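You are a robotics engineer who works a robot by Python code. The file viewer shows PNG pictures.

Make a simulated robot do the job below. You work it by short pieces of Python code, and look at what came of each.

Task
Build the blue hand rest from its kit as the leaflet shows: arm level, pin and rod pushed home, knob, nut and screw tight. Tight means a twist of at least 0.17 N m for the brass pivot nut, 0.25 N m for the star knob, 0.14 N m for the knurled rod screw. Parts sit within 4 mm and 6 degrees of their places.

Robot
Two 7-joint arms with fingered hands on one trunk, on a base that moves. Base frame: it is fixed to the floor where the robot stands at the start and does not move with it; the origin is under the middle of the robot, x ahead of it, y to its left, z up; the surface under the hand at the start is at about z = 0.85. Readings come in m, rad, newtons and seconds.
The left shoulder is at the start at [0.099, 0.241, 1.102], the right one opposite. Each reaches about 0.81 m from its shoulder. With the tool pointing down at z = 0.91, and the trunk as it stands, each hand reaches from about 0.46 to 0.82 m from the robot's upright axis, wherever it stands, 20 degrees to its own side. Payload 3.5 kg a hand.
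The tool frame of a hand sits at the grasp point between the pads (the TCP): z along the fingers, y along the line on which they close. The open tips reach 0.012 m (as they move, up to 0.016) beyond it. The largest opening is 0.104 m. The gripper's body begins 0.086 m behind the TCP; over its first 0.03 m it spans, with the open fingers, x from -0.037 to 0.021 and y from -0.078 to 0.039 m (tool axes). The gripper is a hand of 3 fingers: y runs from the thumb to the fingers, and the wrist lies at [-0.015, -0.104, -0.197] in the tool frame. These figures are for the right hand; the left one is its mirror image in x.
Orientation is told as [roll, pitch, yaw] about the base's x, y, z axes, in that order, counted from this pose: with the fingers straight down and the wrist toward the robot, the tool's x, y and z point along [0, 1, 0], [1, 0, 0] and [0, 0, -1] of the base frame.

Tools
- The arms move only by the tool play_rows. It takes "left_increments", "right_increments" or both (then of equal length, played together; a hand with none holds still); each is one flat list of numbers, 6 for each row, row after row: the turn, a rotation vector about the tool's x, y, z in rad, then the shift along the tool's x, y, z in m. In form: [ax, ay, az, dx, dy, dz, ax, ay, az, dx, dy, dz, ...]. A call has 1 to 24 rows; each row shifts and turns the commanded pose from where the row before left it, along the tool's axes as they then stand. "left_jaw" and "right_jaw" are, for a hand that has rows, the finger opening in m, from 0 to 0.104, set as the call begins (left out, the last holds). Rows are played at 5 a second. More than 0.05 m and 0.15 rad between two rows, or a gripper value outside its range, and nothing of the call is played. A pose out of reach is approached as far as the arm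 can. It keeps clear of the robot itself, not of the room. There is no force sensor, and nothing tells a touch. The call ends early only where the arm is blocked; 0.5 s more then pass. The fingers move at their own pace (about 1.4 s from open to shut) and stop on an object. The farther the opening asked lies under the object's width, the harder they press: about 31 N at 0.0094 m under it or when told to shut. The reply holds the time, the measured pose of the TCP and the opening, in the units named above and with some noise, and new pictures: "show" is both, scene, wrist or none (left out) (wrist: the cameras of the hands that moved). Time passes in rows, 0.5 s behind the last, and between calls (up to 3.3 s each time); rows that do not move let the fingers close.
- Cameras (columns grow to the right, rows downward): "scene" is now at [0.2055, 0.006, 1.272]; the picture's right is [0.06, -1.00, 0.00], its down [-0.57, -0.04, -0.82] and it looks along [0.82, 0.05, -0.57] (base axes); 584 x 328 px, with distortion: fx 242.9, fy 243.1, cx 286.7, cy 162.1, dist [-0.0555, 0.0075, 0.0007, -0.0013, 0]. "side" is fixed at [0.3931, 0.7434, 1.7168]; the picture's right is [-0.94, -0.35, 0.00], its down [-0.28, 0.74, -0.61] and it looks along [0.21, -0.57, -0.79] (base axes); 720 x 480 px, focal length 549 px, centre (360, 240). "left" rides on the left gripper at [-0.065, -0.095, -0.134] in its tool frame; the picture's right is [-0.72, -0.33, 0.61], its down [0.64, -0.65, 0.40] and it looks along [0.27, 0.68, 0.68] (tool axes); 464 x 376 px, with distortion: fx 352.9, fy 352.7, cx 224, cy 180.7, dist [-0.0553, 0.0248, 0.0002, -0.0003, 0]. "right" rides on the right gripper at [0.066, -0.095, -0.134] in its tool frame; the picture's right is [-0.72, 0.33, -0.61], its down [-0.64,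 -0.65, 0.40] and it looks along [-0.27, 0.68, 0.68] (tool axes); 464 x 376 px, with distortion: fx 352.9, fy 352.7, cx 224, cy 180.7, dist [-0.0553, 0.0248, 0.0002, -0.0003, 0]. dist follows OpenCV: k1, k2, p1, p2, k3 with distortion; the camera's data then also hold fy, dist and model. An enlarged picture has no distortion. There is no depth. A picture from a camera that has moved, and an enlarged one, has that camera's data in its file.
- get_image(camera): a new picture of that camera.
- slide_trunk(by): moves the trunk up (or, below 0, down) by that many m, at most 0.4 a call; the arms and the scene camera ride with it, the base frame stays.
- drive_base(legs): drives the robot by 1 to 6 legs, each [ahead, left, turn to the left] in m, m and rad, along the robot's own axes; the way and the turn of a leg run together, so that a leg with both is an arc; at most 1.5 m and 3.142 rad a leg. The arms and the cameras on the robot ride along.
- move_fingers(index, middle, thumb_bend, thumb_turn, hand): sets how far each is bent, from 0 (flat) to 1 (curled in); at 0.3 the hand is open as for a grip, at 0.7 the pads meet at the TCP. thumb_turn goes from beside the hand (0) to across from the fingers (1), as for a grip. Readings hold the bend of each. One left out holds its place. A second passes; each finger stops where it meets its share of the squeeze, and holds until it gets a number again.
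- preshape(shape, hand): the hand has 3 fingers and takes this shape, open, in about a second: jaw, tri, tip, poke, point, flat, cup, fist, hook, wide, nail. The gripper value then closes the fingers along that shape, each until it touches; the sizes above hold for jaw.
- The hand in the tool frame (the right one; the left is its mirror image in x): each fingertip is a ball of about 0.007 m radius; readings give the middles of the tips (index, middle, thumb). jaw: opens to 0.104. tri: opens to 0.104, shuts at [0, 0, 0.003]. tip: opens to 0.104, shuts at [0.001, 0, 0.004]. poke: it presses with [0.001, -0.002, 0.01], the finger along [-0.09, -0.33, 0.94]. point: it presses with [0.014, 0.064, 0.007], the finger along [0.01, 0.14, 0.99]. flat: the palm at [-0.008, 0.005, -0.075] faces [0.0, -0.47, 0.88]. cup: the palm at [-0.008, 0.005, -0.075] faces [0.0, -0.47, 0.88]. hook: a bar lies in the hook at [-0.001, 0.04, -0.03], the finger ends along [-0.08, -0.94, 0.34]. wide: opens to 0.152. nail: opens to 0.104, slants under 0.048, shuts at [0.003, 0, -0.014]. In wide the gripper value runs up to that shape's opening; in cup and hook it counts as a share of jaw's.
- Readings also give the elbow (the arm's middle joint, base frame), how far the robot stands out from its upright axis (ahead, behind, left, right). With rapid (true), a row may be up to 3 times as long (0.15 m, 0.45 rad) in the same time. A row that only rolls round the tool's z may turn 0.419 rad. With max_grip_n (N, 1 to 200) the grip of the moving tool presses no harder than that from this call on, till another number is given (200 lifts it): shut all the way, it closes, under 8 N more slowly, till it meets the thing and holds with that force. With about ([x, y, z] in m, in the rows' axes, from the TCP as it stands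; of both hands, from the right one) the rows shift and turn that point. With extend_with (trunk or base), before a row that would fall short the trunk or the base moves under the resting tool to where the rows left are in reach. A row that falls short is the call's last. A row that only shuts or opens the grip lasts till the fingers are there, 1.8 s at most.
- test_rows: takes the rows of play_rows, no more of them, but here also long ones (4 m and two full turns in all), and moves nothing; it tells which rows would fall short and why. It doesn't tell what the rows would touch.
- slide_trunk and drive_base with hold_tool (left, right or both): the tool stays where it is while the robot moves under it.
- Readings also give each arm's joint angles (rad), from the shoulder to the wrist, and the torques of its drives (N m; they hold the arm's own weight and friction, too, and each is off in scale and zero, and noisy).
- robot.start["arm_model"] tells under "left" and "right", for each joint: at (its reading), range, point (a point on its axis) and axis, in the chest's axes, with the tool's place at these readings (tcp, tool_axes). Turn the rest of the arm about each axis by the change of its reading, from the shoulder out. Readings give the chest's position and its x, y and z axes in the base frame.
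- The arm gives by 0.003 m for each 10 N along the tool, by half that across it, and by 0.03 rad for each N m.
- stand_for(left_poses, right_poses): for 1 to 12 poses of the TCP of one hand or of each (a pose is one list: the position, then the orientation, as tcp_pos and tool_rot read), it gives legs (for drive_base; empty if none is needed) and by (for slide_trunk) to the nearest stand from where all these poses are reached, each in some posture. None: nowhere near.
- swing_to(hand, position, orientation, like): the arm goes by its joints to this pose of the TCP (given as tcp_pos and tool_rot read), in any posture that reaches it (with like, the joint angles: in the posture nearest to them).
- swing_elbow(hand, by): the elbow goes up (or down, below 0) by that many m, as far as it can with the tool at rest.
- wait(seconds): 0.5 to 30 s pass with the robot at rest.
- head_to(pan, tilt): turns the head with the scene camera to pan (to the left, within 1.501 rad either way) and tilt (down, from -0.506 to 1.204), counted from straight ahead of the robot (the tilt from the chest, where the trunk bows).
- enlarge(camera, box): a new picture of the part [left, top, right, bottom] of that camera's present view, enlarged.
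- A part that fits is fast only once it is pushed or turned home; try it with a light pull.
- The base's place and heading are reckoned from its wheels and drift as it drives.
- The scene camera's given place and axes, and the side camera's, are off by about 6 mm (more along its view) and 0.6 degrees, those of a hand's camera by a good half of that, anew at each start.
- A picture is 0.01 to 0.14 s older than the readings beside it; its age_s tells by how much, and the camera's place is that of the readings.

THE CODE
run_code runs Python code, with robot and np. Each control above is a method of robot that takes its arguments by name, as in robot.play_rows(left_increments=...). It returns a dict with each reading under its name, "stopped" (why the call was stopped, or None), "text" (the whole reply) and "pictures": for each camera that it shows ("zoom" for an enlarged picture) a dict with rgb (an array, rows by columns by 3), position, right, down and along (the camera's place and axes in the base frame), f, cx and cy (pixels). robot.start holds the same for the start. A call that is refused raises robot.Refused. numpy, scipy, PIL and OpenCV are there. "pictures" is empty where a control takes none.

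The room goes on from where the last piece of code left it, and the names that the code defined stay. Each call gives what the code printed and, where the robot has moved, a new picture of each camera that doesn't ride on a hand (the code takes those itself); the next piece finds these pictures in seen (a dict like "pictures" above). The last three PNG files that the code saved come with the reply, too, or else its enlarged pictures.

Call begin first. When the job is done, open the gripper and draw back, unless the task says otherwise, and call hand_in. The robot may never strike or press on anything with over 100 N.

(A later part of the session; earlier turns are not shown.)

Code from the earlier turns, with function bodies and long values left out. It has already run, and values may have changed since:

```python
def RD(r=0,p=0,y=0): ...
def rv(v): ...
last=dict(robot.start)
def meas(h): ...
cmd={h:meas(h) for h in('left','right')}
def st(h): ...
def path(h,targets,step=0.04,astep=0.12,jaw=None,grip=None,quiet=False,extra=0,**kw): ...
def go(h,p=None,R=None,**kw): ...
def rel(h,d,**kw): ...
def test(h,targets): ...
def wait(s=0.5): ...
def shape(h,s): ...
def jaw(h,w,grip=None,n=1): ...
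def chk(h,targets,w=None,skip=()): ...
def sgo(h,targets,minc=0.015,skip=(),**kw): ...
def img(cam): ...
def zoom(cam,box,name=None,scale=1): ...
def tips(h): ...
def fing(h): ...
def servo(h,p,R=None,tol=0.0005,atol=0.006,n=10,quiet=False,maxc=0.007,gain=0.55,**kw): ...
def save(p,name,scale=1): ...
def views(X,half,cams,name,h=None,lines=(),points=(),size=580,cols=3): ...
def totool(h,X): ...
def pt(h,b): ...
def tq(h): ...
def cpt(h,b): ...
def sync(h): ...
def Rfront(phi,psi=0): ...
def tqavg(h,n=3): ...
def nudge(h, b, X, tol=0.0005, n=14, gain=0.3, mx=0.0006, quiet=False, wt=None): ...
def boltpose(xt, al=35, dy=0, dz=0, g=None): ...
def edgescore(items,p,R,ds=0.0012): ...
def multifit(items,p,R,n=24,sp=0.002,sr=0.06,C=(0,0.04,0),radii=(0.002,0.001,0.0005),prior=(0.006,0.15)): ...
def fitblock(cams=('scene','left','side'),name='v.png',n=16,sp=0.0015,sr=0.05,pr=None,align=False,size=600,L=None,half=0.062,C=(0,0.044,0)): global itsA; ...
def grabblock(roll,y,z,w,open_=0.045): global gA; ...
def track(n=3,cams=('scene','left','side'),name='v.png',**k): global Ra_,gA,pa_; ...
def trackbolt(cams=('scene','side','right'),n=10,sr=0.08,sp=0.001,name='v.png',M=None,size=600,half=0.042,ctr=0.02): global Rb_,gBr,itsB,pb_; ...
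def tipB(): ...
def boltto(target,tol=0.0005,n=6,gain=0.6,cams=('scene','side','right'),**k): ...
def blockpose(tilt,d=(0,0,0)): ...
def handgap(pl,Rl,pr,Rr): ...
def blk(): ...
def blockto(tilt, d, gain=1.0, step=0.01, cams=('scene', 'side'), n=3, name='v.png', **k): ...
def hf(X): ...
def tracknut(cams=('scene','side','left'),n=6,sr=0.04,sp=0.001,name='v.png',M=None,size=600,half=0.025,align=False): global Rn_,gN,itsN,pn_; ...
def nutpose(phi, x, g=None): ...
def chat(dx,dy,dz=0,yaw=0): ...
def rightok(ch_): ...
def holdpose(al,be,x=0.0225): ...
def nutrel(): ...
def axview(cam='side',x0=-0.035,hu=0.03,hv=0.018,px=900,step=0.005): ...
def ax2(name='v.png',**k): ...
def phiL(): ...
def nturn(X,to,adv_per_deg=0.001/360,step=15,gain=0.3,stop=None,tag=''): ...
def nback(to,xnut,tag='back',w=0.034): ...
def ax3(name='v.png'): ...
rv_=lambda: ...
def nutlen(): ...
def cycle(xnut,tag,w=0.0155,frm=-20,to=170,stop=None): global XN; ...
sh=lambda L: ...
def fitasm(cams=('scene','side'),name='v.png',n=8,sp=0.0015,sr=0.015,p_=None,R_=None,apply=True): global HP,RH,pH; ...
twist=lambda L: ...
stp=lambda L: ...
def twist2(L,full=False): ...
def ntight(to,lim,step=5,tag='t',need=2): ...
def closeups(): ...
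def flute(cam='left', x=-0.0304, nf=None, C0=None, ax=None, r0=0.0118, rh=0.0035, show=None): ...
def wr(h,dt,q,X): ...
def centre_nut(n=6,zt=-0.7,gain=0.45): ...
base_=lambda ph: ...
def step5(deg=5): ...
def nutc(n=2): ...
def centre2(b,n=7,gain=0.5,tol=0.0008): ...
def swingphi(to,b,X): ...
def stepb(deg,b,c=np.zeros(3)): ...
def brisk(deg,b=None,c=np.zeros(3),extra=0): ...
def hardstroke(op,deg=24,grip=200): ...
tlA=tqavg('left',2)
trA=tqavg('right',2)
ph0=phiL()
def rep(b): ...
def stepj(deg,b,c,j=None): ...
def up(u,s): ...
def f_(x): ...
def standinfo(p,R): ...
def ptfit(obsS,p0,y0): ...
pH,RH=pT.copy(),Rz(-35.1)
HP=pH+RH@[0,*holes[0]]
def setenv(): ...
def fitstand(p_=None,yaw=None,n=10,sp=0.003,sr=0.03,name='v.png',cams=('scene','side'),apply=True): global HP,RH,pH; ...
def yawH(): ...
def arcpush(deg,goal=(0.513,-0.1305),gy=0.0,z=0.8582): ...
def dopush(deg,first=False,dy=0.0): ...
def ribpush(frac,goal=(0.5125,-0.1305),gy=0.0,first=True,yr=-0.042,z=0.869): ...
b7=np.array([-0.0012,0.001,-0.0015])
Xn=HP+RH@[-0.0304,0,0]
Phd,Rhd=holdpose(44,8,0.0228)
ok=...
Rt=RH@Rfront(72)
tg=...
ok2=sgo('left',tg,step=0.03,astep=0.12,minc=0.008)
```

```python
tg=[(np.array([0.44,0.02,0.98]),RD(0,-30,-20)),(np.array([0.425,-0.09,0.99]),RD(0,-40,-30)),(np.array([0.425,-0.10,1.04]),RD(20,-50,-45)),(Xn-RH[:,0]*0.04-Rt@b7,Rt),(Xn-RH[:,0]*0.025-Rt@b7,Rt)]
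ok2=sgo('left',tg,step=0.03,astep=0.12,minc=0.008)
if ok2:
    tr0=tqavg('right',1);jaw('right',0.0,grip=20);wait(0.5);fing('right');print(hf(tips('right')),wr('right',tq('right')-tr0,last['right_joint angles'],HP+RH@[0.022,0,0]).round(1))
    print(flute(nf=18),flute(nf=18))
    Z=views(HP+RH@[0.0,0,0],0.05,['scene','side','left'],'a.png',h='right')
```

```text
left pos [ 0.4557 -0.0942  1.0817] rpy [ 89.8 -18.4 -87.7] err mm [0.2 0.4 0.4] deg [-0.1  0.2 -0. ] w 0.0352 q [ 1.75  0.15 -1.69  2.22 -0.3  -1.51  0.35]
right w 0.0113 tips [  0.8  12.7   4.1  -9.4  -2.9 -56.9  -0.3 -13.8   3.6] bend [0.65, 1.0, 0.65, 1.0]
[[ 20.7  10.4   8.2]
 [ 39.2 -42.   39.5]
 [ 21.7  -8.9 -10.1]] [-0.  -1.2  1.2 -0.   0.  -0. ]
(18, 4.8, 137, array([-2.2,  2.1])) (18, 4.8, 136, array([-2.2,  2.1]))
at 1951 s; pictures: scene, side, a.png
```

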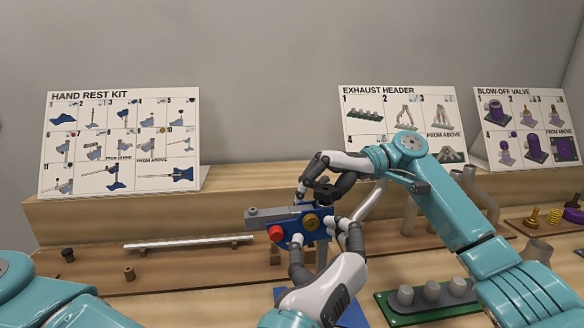

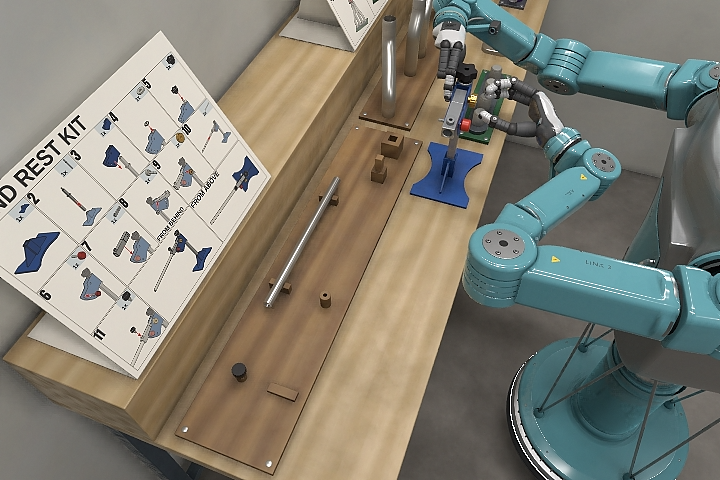

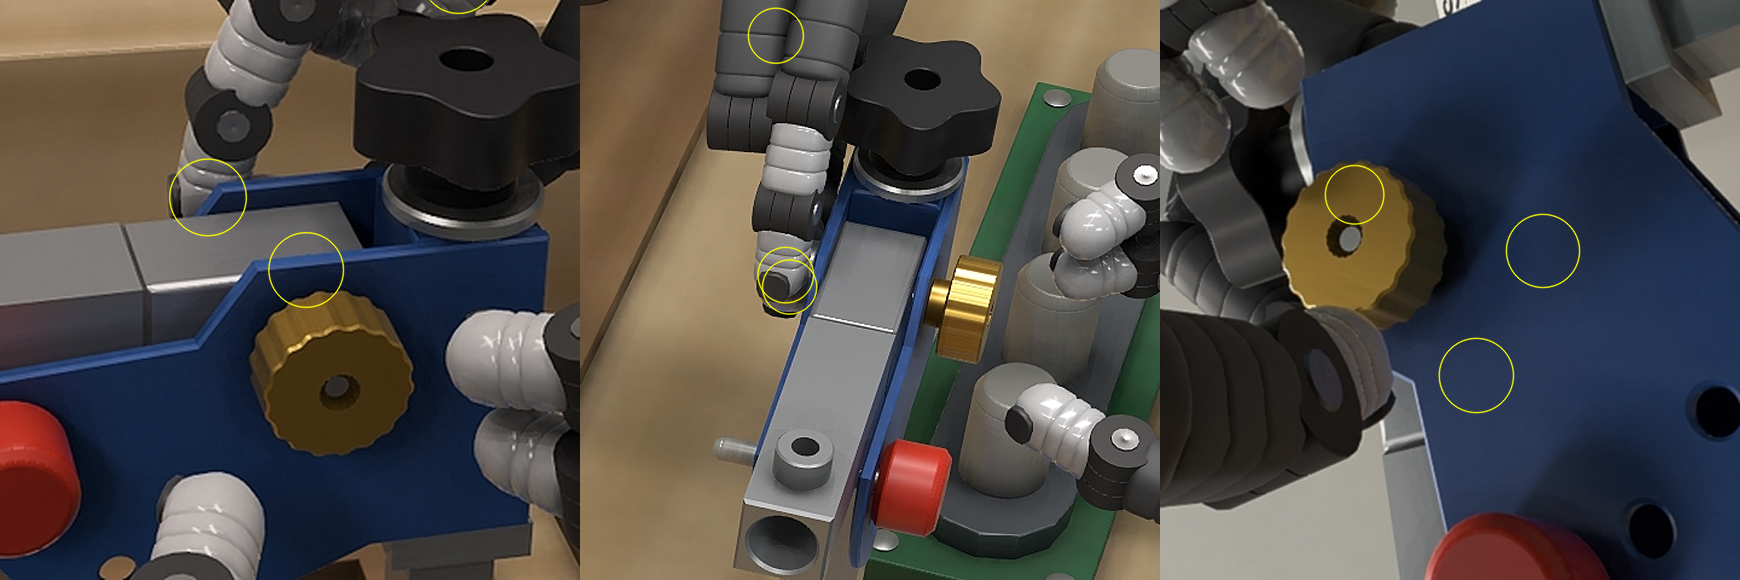

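```python
rel('left',RH[:,0]*0.013,step=0.006,quiet=True)
centre2(b7+[0,0,0.010],n=3,gain=0.4)
rel('left',RH[:,0]*0.009,step=0.004,quiet=True)
centre2(b7,n=6,gain=0.35,tol=0.001)
Xn,a_=nutc();print('nut',a_,totool('left',Xn)*1000)
def ctlstroke(op=0.011,n=7,deg=5,cx0=-1.5,fmax=17):
    global tlA,trA,ph0
    stepb(1,b7);tlA=tqavg('left',2);trA=tqavg('right',1);ph0=phiL()
    def rp():
        t_=tq('left');w=wr('left',t_-tlA-(base_(phiL())-base_(ph0)),last['left_joint angles'],Xn)
        f=np.array(last['left_fingertips'])*1000;wr_=wr('right',tq('right')-trA,last['right_joint angles'],HP+RH@[0.022,0,0]);c_=totool('left',Xn)*1000
        print(round(phiL()),'twist %.2f'%w[3],'F',w[:3].round(1),'R %.2f'%wr_[3],wr_[:3].round(1),'tips',f[:,:2].ravel().round(1),'c',c_.round(1),'dev',((pt('left',b7)-cpt('left',b7))@RH*1000).round(1))
        return w,f,c_
    jaw('left',op,grip=200);w,f,c_=rp()
    for i in range(n):
        if f[2,0]>4.5 or f[2,1]>-11.5 or c_[0]>4 or c_[0]<-6 or abs(w[1])>6: print('stop');break
        dz=np.clip(0.0007*(c_[0]-cx0)-0.0018*(w[2]>-10),-0.003,0.001)
        if w[2]<-fmax: dz=max(dz,0.0)
        c=RH@np.array([np.clip(-0.0002*w[0],-0.0005,0.0005),np.clip(-0.0004*w[1],-0.001,0.001),dz])
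        p,R=cmd['left'];Xc=cpt('left',b7);Q=rv(RH[:,0]*np.radians(deg))
        path('left',[(Xc+Q@(p-Xc)+c,Q@R)],astep=0.149,quiet=True,extra=1);w,f,c_=rp()
    print('flute under load',flute(nf=18))
    # take the push off
    path('left',[(meas('left')[0]+(cmd['left'][0]-meas('left')[0])*0.25,cmd['left'][1])],step=0.004,quiet=True,extra=1);w,f,c_=rp()
    if f[2,1]<-10 and f[2,0]<6:
        jaw('left',0.032,grip=200);sync('left');X_,a_=nutc();print('released; nut',a_,(totool('left',X_)*1000).round(1));return True
    print('NOT OPENED');return False
ctlstroke()
Z=views(HP+RH@[-0.02,0,0],0.04,['scene','side','left'],'a.png',h='left')
```

```text
off [3.9 2.6 2.3] [4.4]; off [ 0.4 -0.6  0.8] [4.5]; off [ 0.4 -0.5  0.8] [4.5]; 
off [-0.4  0.1  2.8] [5.1]; off [-1.4  2.3  0.4] [4.0]; off [-0.7  0.5  0.8] [4.9]; off [-1.1  1.5 -1.3] [5.2]; off [ 0.  -1.8 -0.1] [4.8]; off [0.7 0.4 0.8] [4.6]; 
nut [4.6, 5.5] [-0.2208  1.2176 -0.6528]
73 twist 0.06 F [-0.7 -1.8 -1.6] R 0.11 [ 0.9  1.7 -0.1] tips [ -8.4  16.5   8.4  13.1  -0.5 -15.4] c [ 0.4  2.  -1.9] dev [ 0.6 -0.1 -0.1]
78 twist -0.03 F [11.1  1.4 -0.1] R 0.99 [-10.8   2.1 -12.1] tips [-10.1  12.4   9.5   1.9  -4.1   6.7] c [1.5 1.1 6.3] dev [-7.7 -1.7 -0.4]
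stop
flute under load (18, 7.4, 92, array([-0.3,  0.8]))
78 twist -0.02 F [-3.8 -2.4 -0.4] R 0.22 [-1.   2.3 -2.3] tips [ -9.7  15.2   8.4  13.9   0.9 -18.2] c [1.7 4.1 2.5] dev [ 1.8  2.4 -1. ]
released; nut [7.6, 7.6] [ 0.7 -0.5  3.6]
at 1971 s; pictures: scene, side, a.png
```

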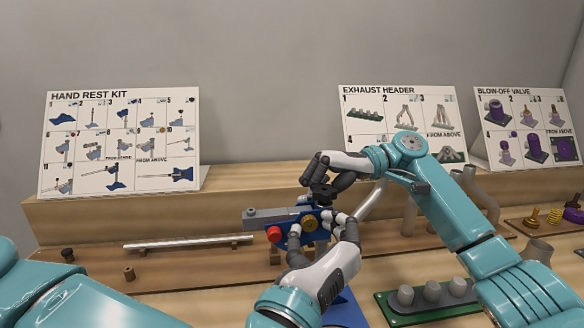

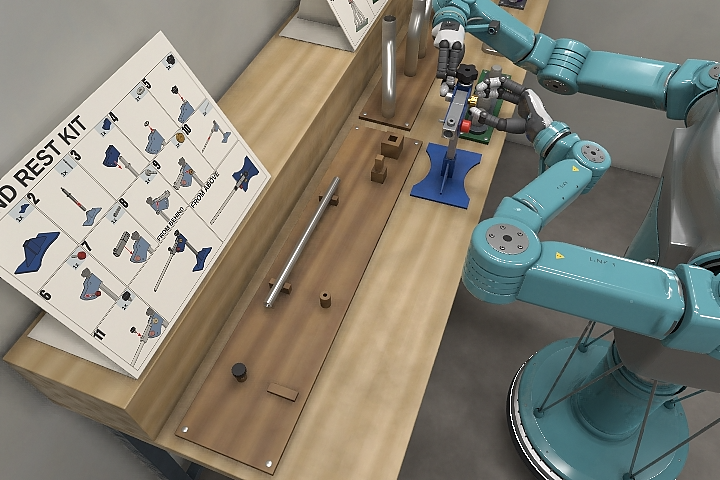

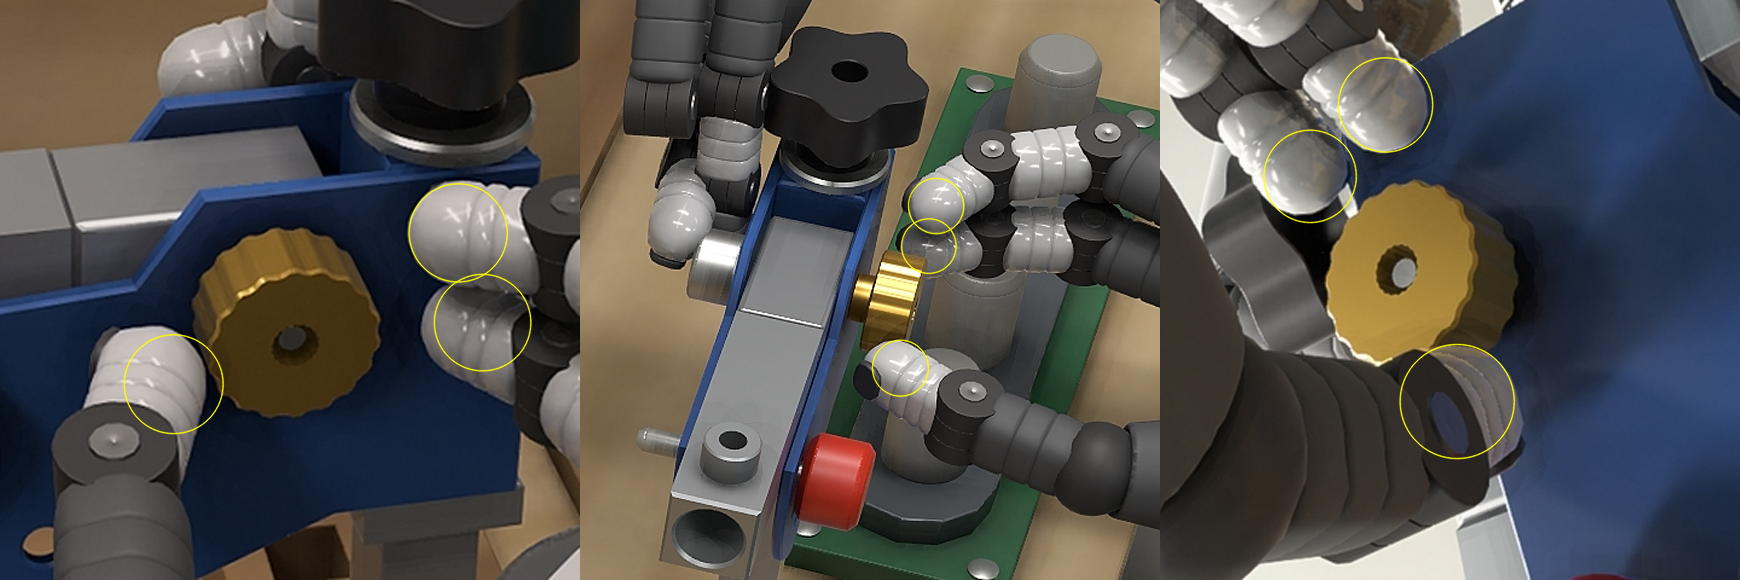

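```python
fing('right');st('right');print(hf(tips('right')),wr('right',tq('right')-tr0,last['right_joint angles'],HP+RH@[0.022,0,0]).round(1))
fing('left');print(hf(tips('left')))
fitstand(n=6,sp=0.002,sr=0.02,apply=False)
a=img('right');save(a,'a.png',2)
```

```text
right w 0.0003 tips [  4.2 -11.5  -5.1  -9.2  -2.5 -59.   -5.4   6.9  -3.4] bend [0.77, 1.0, 0.76, 1.0]
right pos [ 0.5338 -0.0955  1.0819] rpy [  8.5 -43.9  91.6] err mm [ 1.5 -0.7 -0.7] deg [-0.   0.  -0.2] w 0.0003 q [ 1.42  0.41 -0.5   1.09  2.12 -1.56 -0.92]
[[ 20.8 -14.8  -2.5]
 [ 41.6 -44.4  40.6]
 [ 30.2   0.4   8.1]] [-5.3  0.8  1.4  0.  -0.   0. ]
left w 0.0349 tips [ -8.   23.5   3.9   8.3  22.4   3.9  -0.9 -22.4   1.6] bend [0.58, 0.58, 0.55, 1.0]
[[-30.1 -25.9  -1.6]
 [-30.1 -21.4  14.1]
 [-32.4  20.5  -4.4]]
scores [1017, 1017, 1017, 1017, 959] (1068, 0.17)
head [ 0.5092 -0.121   1.0956] yaw 2.5 tilt [-0.5  0.4] base centre [ 0.5114 -0.1228  0.8501] {'BL': [0.5697, -0.0352, 0.85], 'FL': [0.4458, -0.0405, 0.8489], 'FR': [0.4531, -0.2104, 0.8502], 'BR': [0.577, -0.205, 0.8513]}
at 1971 s; pictures: v.png, a.png
```

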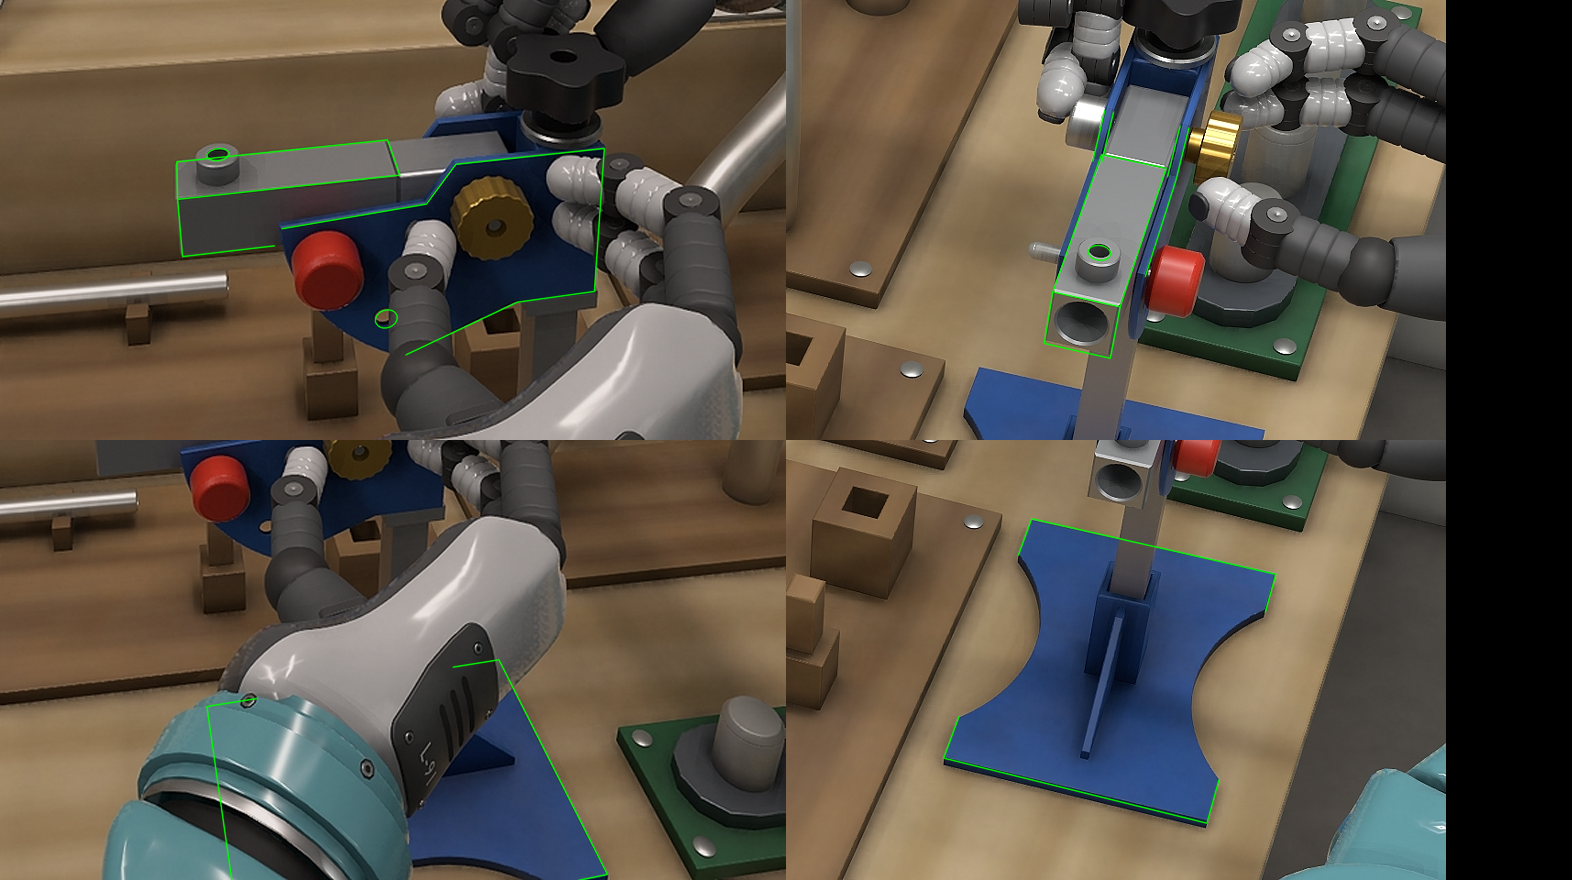

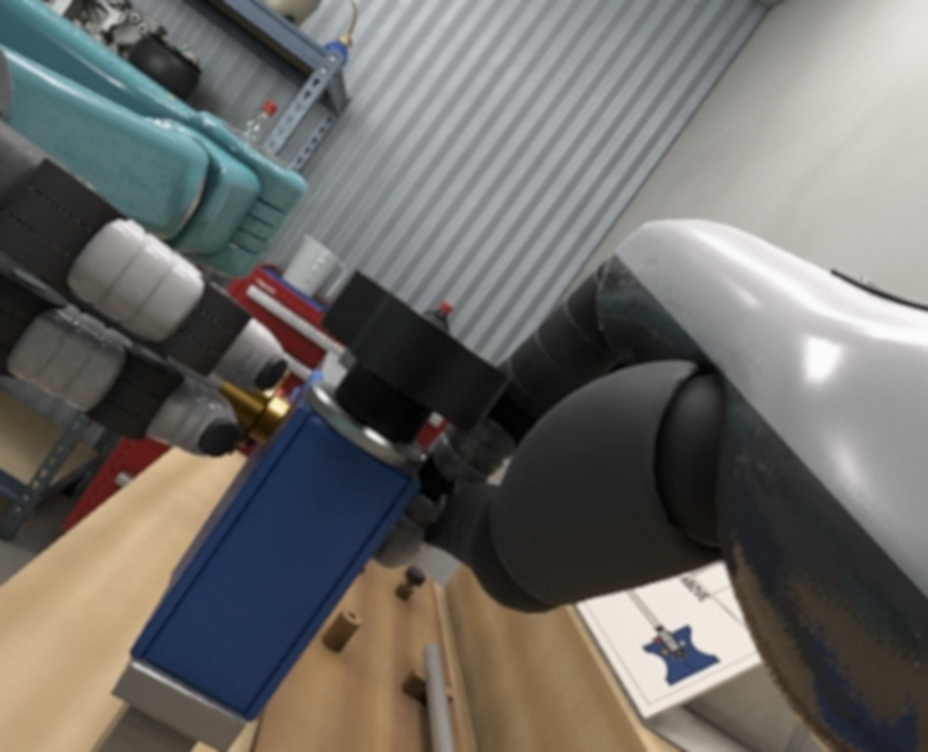

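```python
sync('right');sync('left')
rel('left',-RH[:,0]*0.02,step=0.006,quiet=True)
rel('right',RH[:,0]*0.022+[0,0,0.002],step=0.004,quiet=True)
rel('right',[0.0,-0.01,0.02],step=0.008,quiet=True)
jaw('right',0.04,grip=200);fing('right');sync('right')
fitstand(n=6,sp=0.002,sr=0.02,name=None);fitasm(name=None);setenv()
Rst=RH@RD(85,0,0)
ok=sgo('right',[(cmd['right'][0]+[0,-0.04,0.04],cmd['right'][1]),(np.array([0.52,-0.27,1.16]),RD(50,-20,40)),(np.array([0.51,-0.27,1.06]),Rst)],step=0.03,astep=0.12,minc=0.004)
if ok: shape('right','jaw');jaw('right',0.045);fing('right');sync('right')
```

```text
right w 0.0383 tips [ -0.2  27.2   3.3  -8.6  -4.3 -47.1  -0.9 -28.2   3.2] bend [0.54, 0.93, 0.56, 1.0]
scores [1052, 1052, 1052, 1051, 1051] (1147, 0.17)
head [ 0.5115 -0.1213  1.0955] yaw 2.5 tilt [0.  0.3] base centre [ 0.5114 -0.1227  0.85  ] {'BL': [0.5697, -0.0352, 0.8495], 'FL': [0.4458, -0.0405, 0.8496], 'FR': [0.4531, -0.2103, 0.8505], 'BR': [0.577, -0.205, 0.8505]}
scores [652, 651, 651, 649, 648, 643, 643, 289]
head [ 0.5112 -0.1212  1.0954] [-0.24 -0.15  2.3 ] (705, 0.13)
right pos [ 0.5101 -0.2707  1.0584] rpy [84.6 -0.2  2.2] err mm [ 0.1 -0.7 -1.6] deg [-0.1 -0.1 -0.1] w 0.0387 q [ 0.69  1.2  -0.31  1.73  2.47 -0.75  0.37]
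right w 0.0452 tips [  5.6  28.7   3.9 -11.3  30.5   4.6   0.2 -30.1   3.7] bend [0.53, 0.53, 0.51, 1.0]
at 1982 s; pictures: scene, side, 4130_zoom.png, 4132_zoom.png, 4134_zoom.png
```

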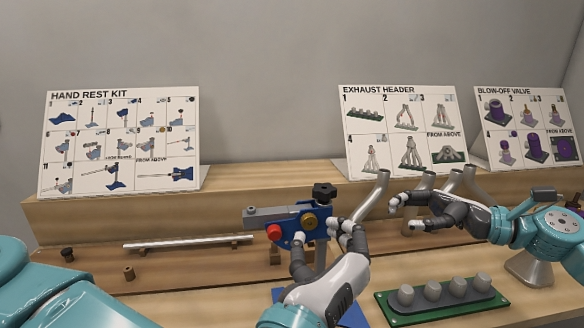

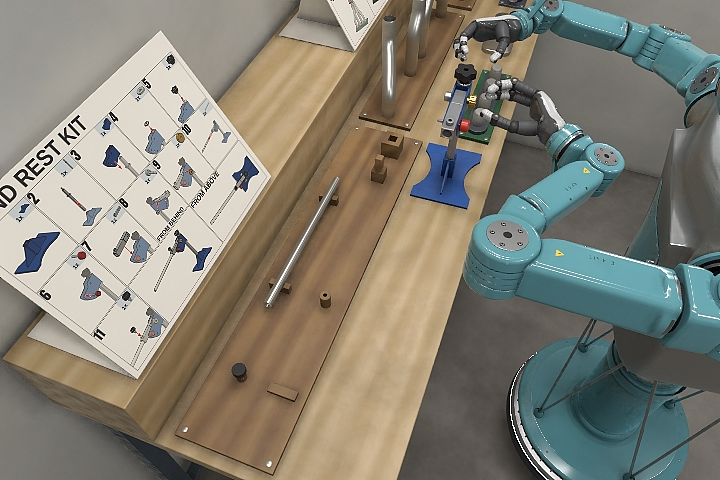

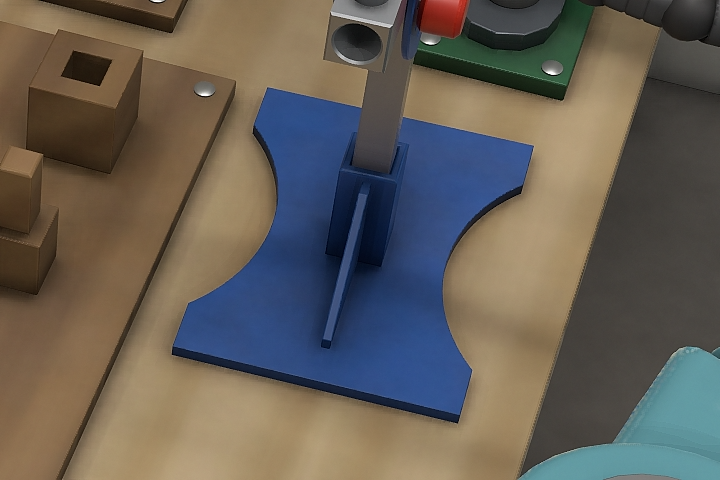

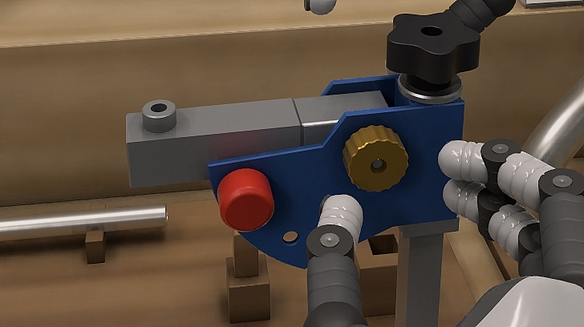

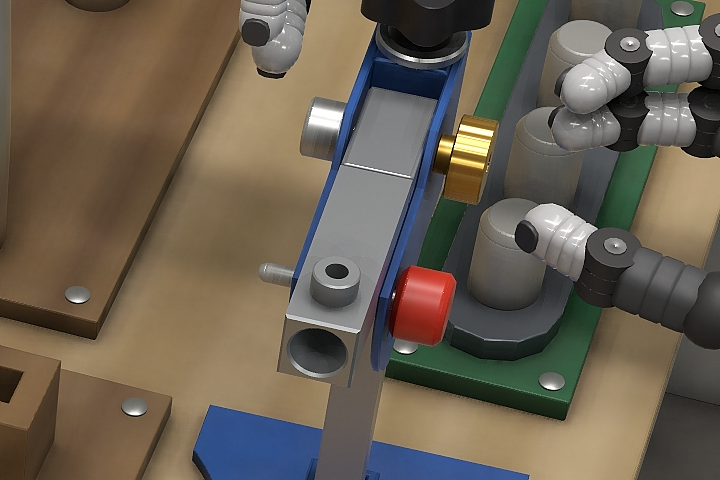

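```python
Gp=pH+RH@[0,0.0015,-0.093]-Rst@[0,0,0.0035]
ok=sgo('right',[(Gp-Rst[:,2]*0.09,Rst),(Gp-Rst[:,2]*0.03,Rst)],step=0.03,minc=0.004)
if ok:
    servo('right',Gp-Rst[:,2]*0.03,Rst,tol=0.001,n=3,quiet=True)
    rel('right',Rst[:,2]*0.028,step=0.008,quiet=True);servo('right',Gp,Rst,tol=0.0007,n=6)
    tr0=tqavg('right',2)
    jaw('right',0.022);jaw('right',0.009);wait(0.5);fing('right');print(((tips('right')-pH)@RH*1000).round(1),wr('right',tq('right')-tr0,last['right_joint angles'],Gp).round(1))
    Z=views(Gp,0.05,['scene','side','right'],'a.png',h='right')
```

```text
right pos [ 0.5125 -0.152   1.0071] rpy [85.   0.1  2.3] err mm [-0.2  1.4  1.6] deg [ 0.3  0.2 -0. ] w 0.0452 q [ 0.81  1.04 -0.63  1.91  2.17 -0.42  0.52]
right at [ 0.5106 -0.1242  1.0026] off mm [-0.94 -0.65 -0.11] deg [-0.19  0.02 -0.01] cmd off [ 0.5  0.  -2. ] n 5
right w 0.012 tips [  5.6  11.9   3.7 -11.4  13.6   2.8  -0.1 -13.4   3. ] bend [0.66, 0.66, 0.65, 1.0]
[[  10.9    2.7  -87.4]
 [  12.6    0.3 -104.3]
 [ -14.4    1.5  -93.1]] [-0.1 -1.7 -0.1  0.   0.   0. ]
at 1994 s; pictures: scene, side, a.png
```

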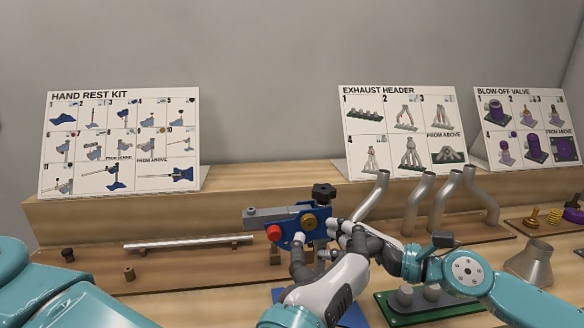

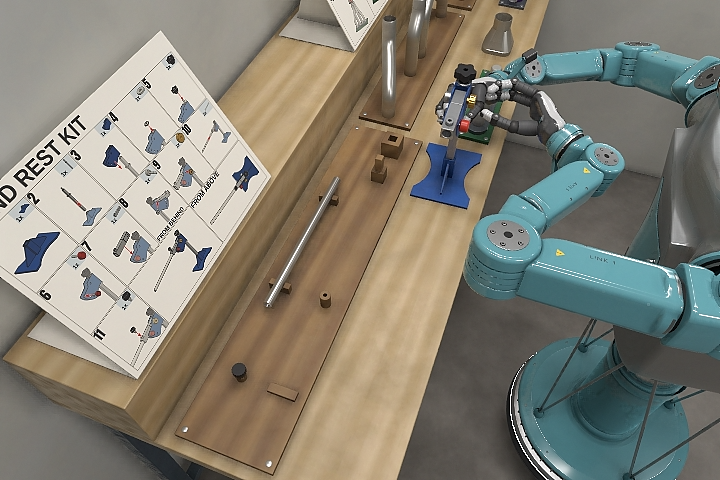

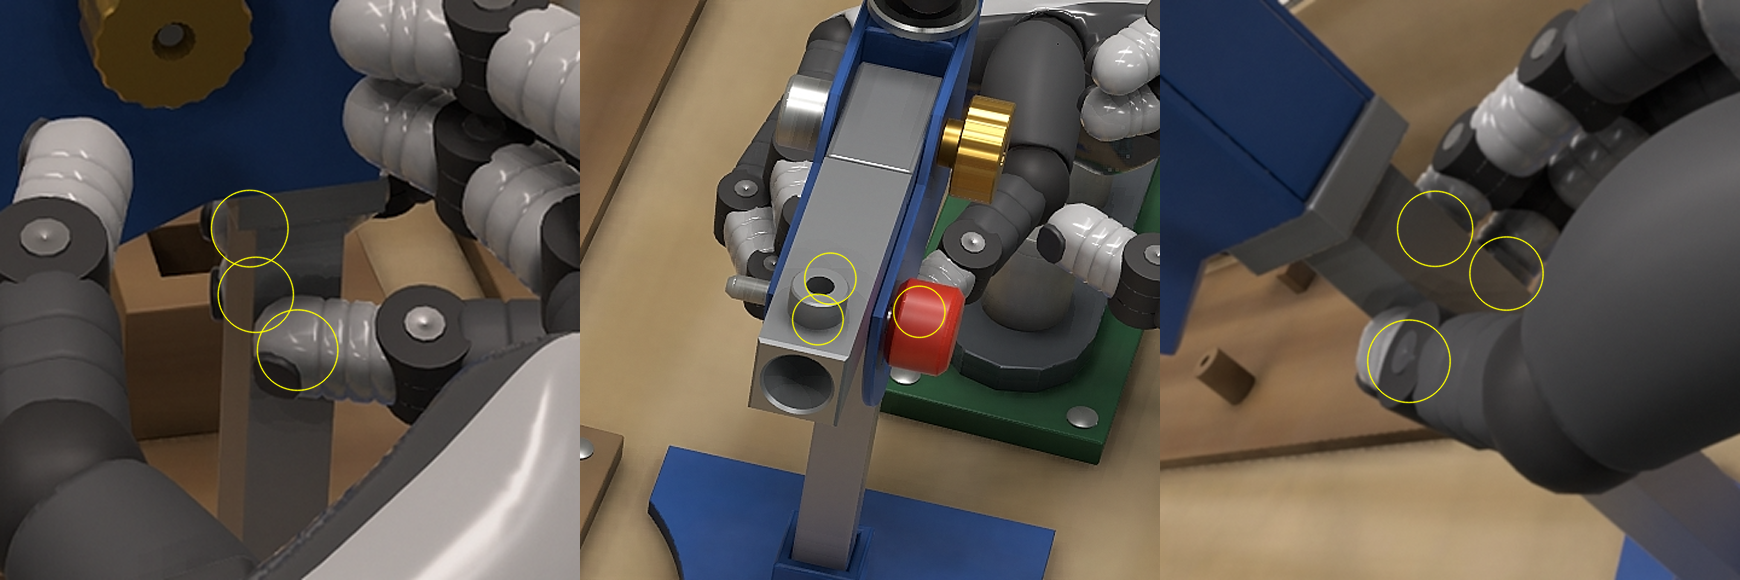

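```python
fitasm(name=None,n=4)
b7=np.array([-0.0012,0.001,-0.003])
Xn=HP+RH@[-0.0304,0,0]
swingphi(72,b7,Xn-RH[:,0]*0.022)
rel('left',RH[:,0]*0.011,step=0.006,quiet=True)
centre2(b7+[0,0,0.010],n=3,gain=0.4)
rel('left',RH[:,0]*0.009,step=0.004,quiet=True)
centre2(b7,n=6,gain=0.35,tol=0.001)
Xn,a_=nutc();print('nut',a_,totool('left',Xn)*1000);fing('right')
Z=views(HP+RH@[-0.02,0,0],0.035,['scene','side','left'],'a.png',h='left')
```

```text
scores [650, 649, 649, 649]
head [ 0.5117 -0.1209  1.0954] [-0.36 -0.05  2.3 ] (693, 0.07)
phi 72.25080703653566 [-2.5 -0.3  0.4]
off [0.2 0.7 2.3] [6.9]; off [0.3 1.9 1.7] [7.0]; off [-0.9  1.1 -0.2] [7.0]; 
off [-0.5 -0.5  1.5] [6.9]; off [-0.5 -0.4  1.6] [7.0]; off [1.4 1.8 0.6] [7.5]; off [1.5 1.1 0.6] [7.4]; off [1.4 1.1 0.6] [7.4]; off [-0.3 -2.3  0.4] [7.0]; 
nut [6.9, 6.9] [-3.4651  0.3553 -3.2962]
right w 0.0129 tips [  6.   11.8   3.6 -10.2  13.    3.    0.1 -13.4   2.8] bend [0.67, 0.66, 0.65, 1.0]
at 2005 s; pictures: scene, side, a.png
```

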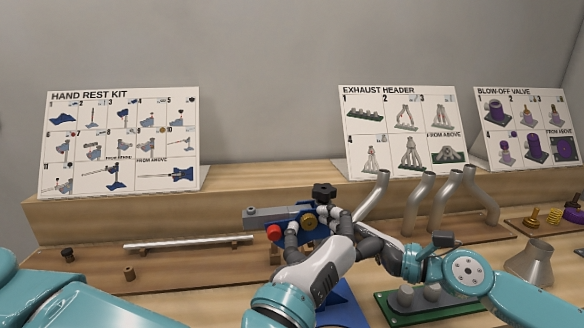

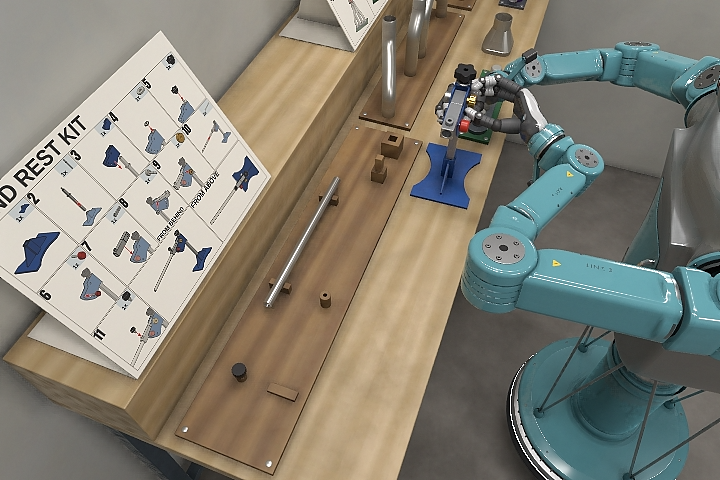

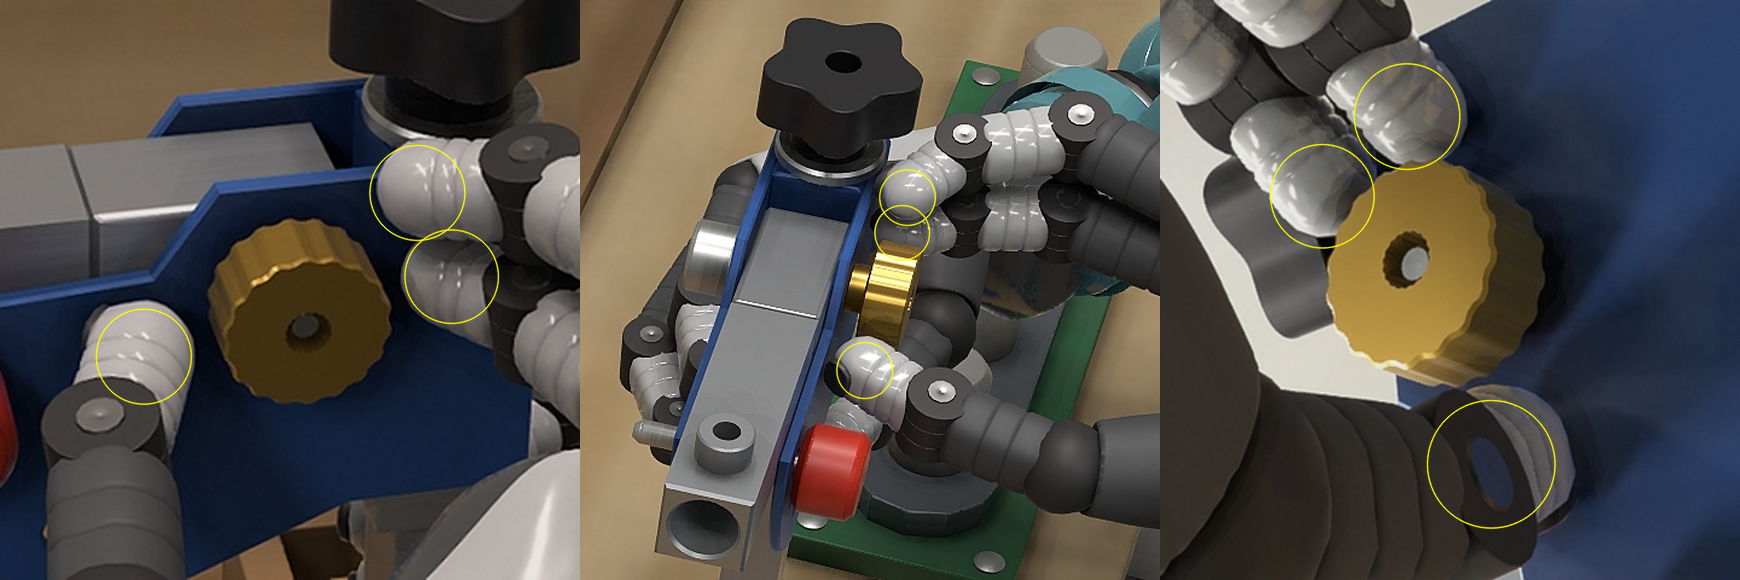

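```python
rel('left',meas('left')[1]@np.array([-0.001,0,0]),quiet=True,extra=3)
Xn,a_=nutc();print('nut',a_,totool('left',Xn)*1000)
ctlstroke(op=0.012,n=7,deg=5,cx0=-1.0,fmax=15)
fing('right')
Z=views(HP+RH@[-0.02,0,0],0.035,['scene','side','left'],'a.png',h='left')
```

```text
nut [7.2, 7.2] [-0.8952  2.6889 -2.3585]
73 twist 0.04 F [-0.7 -0.2 -1.7] R -0.02 [2.1 2.4 0.6] tips [ -7.8  15.3   9.3  13.    0.8 -17. ] c [-2.1  3.1 -2.1] dev [-2.2  1.3  1.3]
78 twist 0.02 F [-0.7  0.3 -4.5] R 0.03 [0.9 0.8 0.3] tips [ -9.5  15.8  10.   13.   -1.  -16.9] c [-0.3  2.5 -3. ] dev [-1.4  0.2  2.4]
83 twist 0.08 F [-0.6  0.3 -6.4] R 0.04 [-0.6 -0.1  0.2] tips [ -7.9  14.9  10.   13.   -1.  -16.9] c [ 0.1  2.1 -3. ] dev [-1.6  0.   3.4]
88 twist 0.12 F [-0.3  0.2 -5.8] R 0.13 [-1.1 -0.2  0.3] tips [ -9.2  14.    9.5  14.9  -1.  -16.9] c [ 1.1  2.4 -3. ] dev [-1.7  0.4  3.6]
93 twist 0.17 F [-1.9  0.2 -6.2] R 0.07 [1.6 2.5 0.9] tips [ -8.8  12.8   9.5  14.9  -1.  -16.9] c [ 1.8  1.9 -2.8] dev [-2.   0.3  3.3]
98 twist 0.14 F [-1.6 -0.1 -4.7] R 0.16 [-0.4  1.1  0.6] tips [ -8.8  12.8   9.5  14.9  -2.4 -17. ] c [ 1.9  1.5 -2.3] dev [-2.9  0.2  3.1]
102 twist 0.21 F [-0.7  0.1 -4.1] R 0.17 [0.9 2.6 0.9] tips [ -8.8  12.8   9.5  14.9  -2.4 -17. ] c [ 2.1  1.4 -2.6] dev [-2.9  0.4  2.7]
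108 twist 0.17 F [-1.6 -0.3 -2.3] R 0.17 [0.3 2.1 0.7] tips [ -8.8  12.8   9.5  14.9  -2.4 -17. ] c [ 2.4  1.3 -2.7] dev [-2.9  0.6  2.2]
flute under load (18, 18.9, 77, array([-0.8,  0.7]))
108 twist 0.17 F [-4.5  1.  -0.2] R -0.01 [-0.2 -0.5  0.5] tips [ -9.9  13.4   9.5  14.9  -2.4 -17. ] c [ 3.2  2.8 -2.7] dev [-0.8  1.9  0.3]
released; nut [17.1, 17.1] [ 2.1  1.  -2.4]
right w 0.0127 tips [  6.   11.8   3.6 -10.2  13.    3.    0.4 -12.4   2.8] bend [0.66, 0.66, 0.65, 1.0]
at 2017 s; pictures: scene, side, a.png
```

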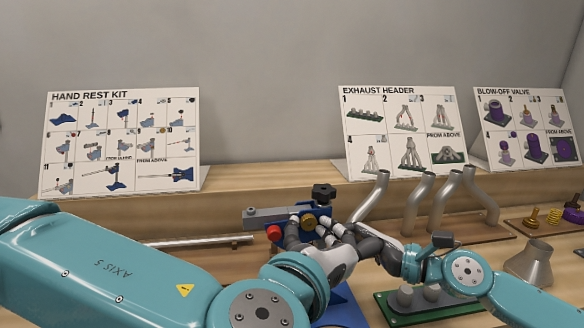

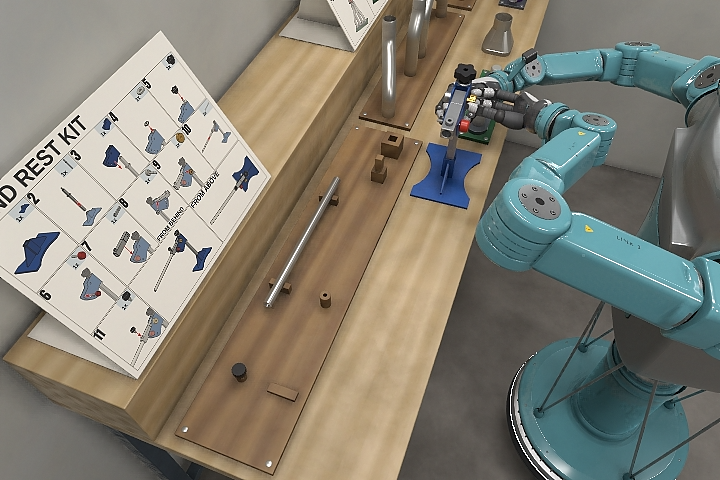

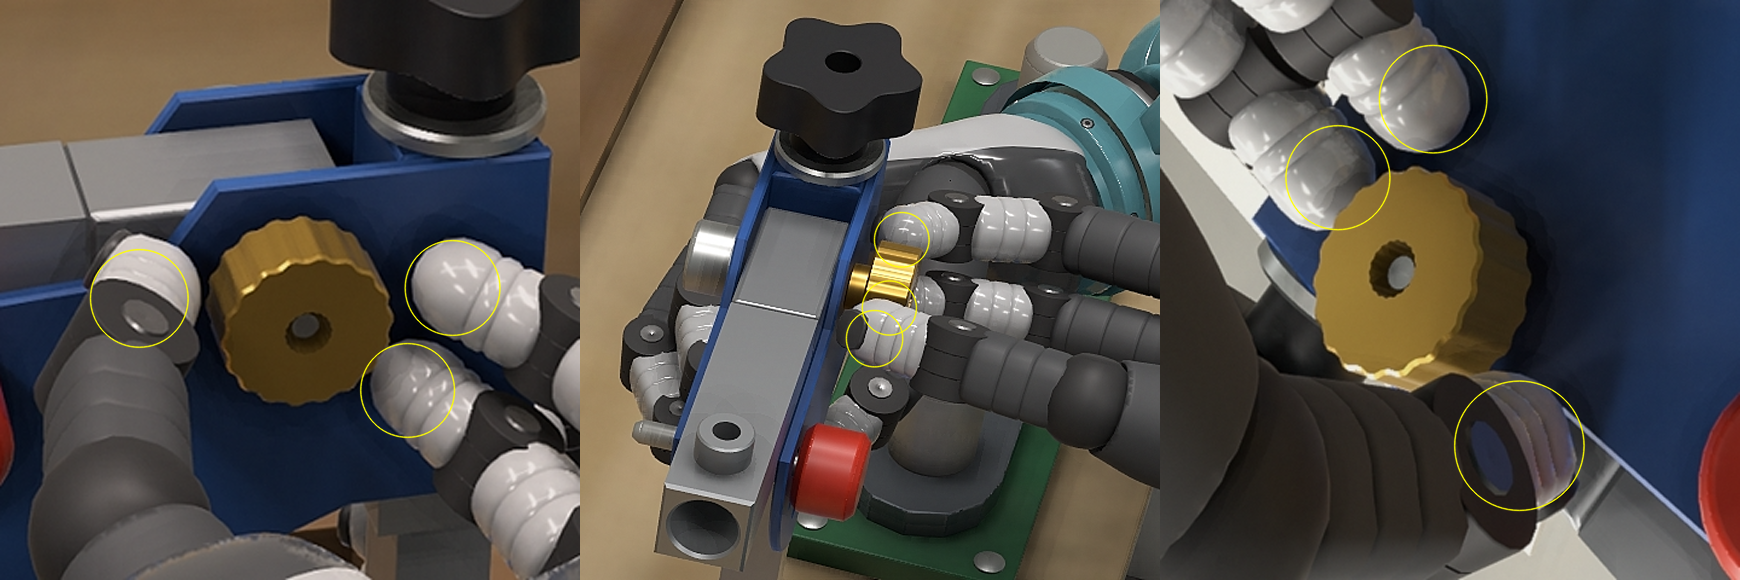

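```python
def ctlstroke(op=0.011,n=7,deg=5,cx0=-1.5,fmax=17,ff=10):
    global tlA,trA,ph0
    stepb(1,b7);tlA=tqavg('left',2);trA=tqavg('right',1);ph0=phiL()
    def rp():
        t_=tq('left');w=wr('left',t_-tlA-(base_(phiL())-base_(ph0)),last['left_joint angles'],Xn)
        f=np.array(last['left_fingertips'])*1000;wr_=wr('right',tq('right')-trA,last['right_joint angles'],HP+RH@[0.022,0,0]);c_=totool('left',Xn)*1000
        print(round(phiL()),'twist %.2f'%w[3],'F',w[:3].round(1),'R',wr_[:3].round(1),'tips',f[:,:2].ravel().round(1),'c',c_.round(1),'dev',((pt('left',b7)-cpt('left',b7))@RH*1000).round(1),'nut',flute(nf=18)[1:3])
        return w,f,c_
    jaw('left',op,grip=200);w,f,c_=rp()
    for i in range(n):
        if f[2,0]>4.5 or f[2,1]>-11.5 or c_[0]>4.5 or c_[0]<-6 or abs(w[1])>6: print('stop');break
        dz=np.clip(0.0007*(c_[0]-cx0)-0.0018*(w[2]>-ff),-0.003,0.001)
        if w[2]<-fmax: dz=max(dz,0.0)
        c=RH@np.array([np.clip(-0.0002*w[0],-0.0005,0.0005),np.clip(-0.0004*w[1],-0.001,0.001),dz])
        p,R=cmd['left'];Xc=cpt('left',b7);Q=rv(RH[:,0]*np.radians(deg))
        path('left',[(Xc+Q@(p-Xc)+c,Q@R)],astep=0.149,quiet=True,extra=1);w,f,c_=rp()
    path('left',[(meas('left')[0]+(cmd['left'][0]-meas('left')[0])*0.25,cmd['left'][1])],step=0.004,quiet=True,extra=1);w,f,c_=rp()
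    if f[2,1]<-10 and f[2,0]<6:
        t2_=tqavg('left',1);jaw('left',0.032,grip=200);t3_=tqavg('left',2);print('load-unload',wr('left',t2_-t3_,last['left_joint angles'],Xn)[:4].round(2))
        sync('left');X_,a_=nutc();print('released; nut',a_,(totool('left',X_)*1000).round(1));return True
    print('NOT OPENED');return False
def reset7(ph=72):
    global Xn
    swingphi(ph,b7,Xn-RH[:,0]*0.001)
    centre2(b7,n=6,gain=0.33,tol=0.0013)
    Xn,a_=nutc();print('nut',a_,totool('left',Xn)*1000)
reset7()
ctlstroke(op=0.012,n=7,deg=5,cx0=-1.0,fmax=15)
zl_=zoom('scene',[35,110,205,205],'l.png',3)
```

```text
phi 71.67764742744127 [-1.7 -1.6 -0.2]
off [ 2.3 -2.6  2.6] [17.7]; off [-0.9 -0.4  0.3] [17.3]; 
nut [17.3, 17.3] [-2.123   0.583  -2.7294]
73 twist 0.02 F [ 0.6 -2.7 -0.9] R [1.3 2.7 0.7] tips [-10.   14.6   9.6  11.1   2.  -16.4] c [-2.7  0.8 -2.8] dev [-0.1  0.1  0.7] nut (15.2, 10)
78 twist 0.03 F [-0.7 -1.2 -5. ] R [-1.3  0.3  0.3] tips [ -9.   16.    9.2  12.    0.7 -16.7] c [ 0.4 -0.  -1.6] dev [-1.2 -2.5  0.9] nut (18.4, 125)
83 twist 0.06 F [-1.1 -1.  -6.7] R [-0.9 -0.3  0.4] tips [ -9.   16.    9.1  10.9   0.2 -16.9] c [-0.1  0.1 -1.1] dev [-1.8 -2.7  2.1] nut (18.8, 43)
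87 twist 0.16 F [-0.6 -0.3 -9.4] R [-1.5 -0.4  0.5] tips [ -8.8  15.6   9.1  10.9  -1.  -16.6] c [ 0.1  0.3 -1.3] dev [-1.8 -2.8  3. ] nut (20.0, 10)
92 twist 0.18 F [-1.4 -0.6 -9.2] R [-1.1 -0.1  0.5] tips [-10.2  14.9   9.7  10.7  -1.  -16.6] c [-0.8  1.7 -2.6] dev [-0.7 -1.5  4.9] nut (19.0, 96)
98 twist 0.11 F [-1.6 -0.2 -6.6] R [-0.8  0.3  0.6] tips [ -9.3  14.4   9.7  14.    0.2 -17.1] c [ 2.3  2.  -1.7] dev [-1.7 -1.   3.6] nut (18.4, 82)
102 twist 0.15 F [-1.6 -0.2 -5.5] R [-0.5  0.8  0.4] tips [ -9.3  12.3  10.7  12.9  -1.9 -16.5] c [ 2.4  1.6 -2. ] dev [-1.8 -1.1  3.1] nut (0.0, 110)
107 twist 0.19 F [-1.6 -0.2 -3.7] R [0.2 1.8 0.3] tips [ -9.3  12.3   8.5  12.8  -2.4 -17.9] c [ 2.4  1.2 -2.2] dev [-1.9 -1.3  2.5] nut (0.3, 72)
108 twist 0.20 F [-3.1 -1.1 -1.8] R [-1.2 -0.6  0.3] tips [ -8.7  13.6   8.5  12.8  -2.4 -17.9] c [ 2.3  1.  -2.5] dev [-0.2 -0.5  0.7] nut (19.8, 74)
load-unload [-0.27 -1.52 -2.4   0.11]
released; nut [18.3, 18.3] [ 1.6 -2.8 -2.2]
at 2031 s; pictures: scene, side, l.png
```

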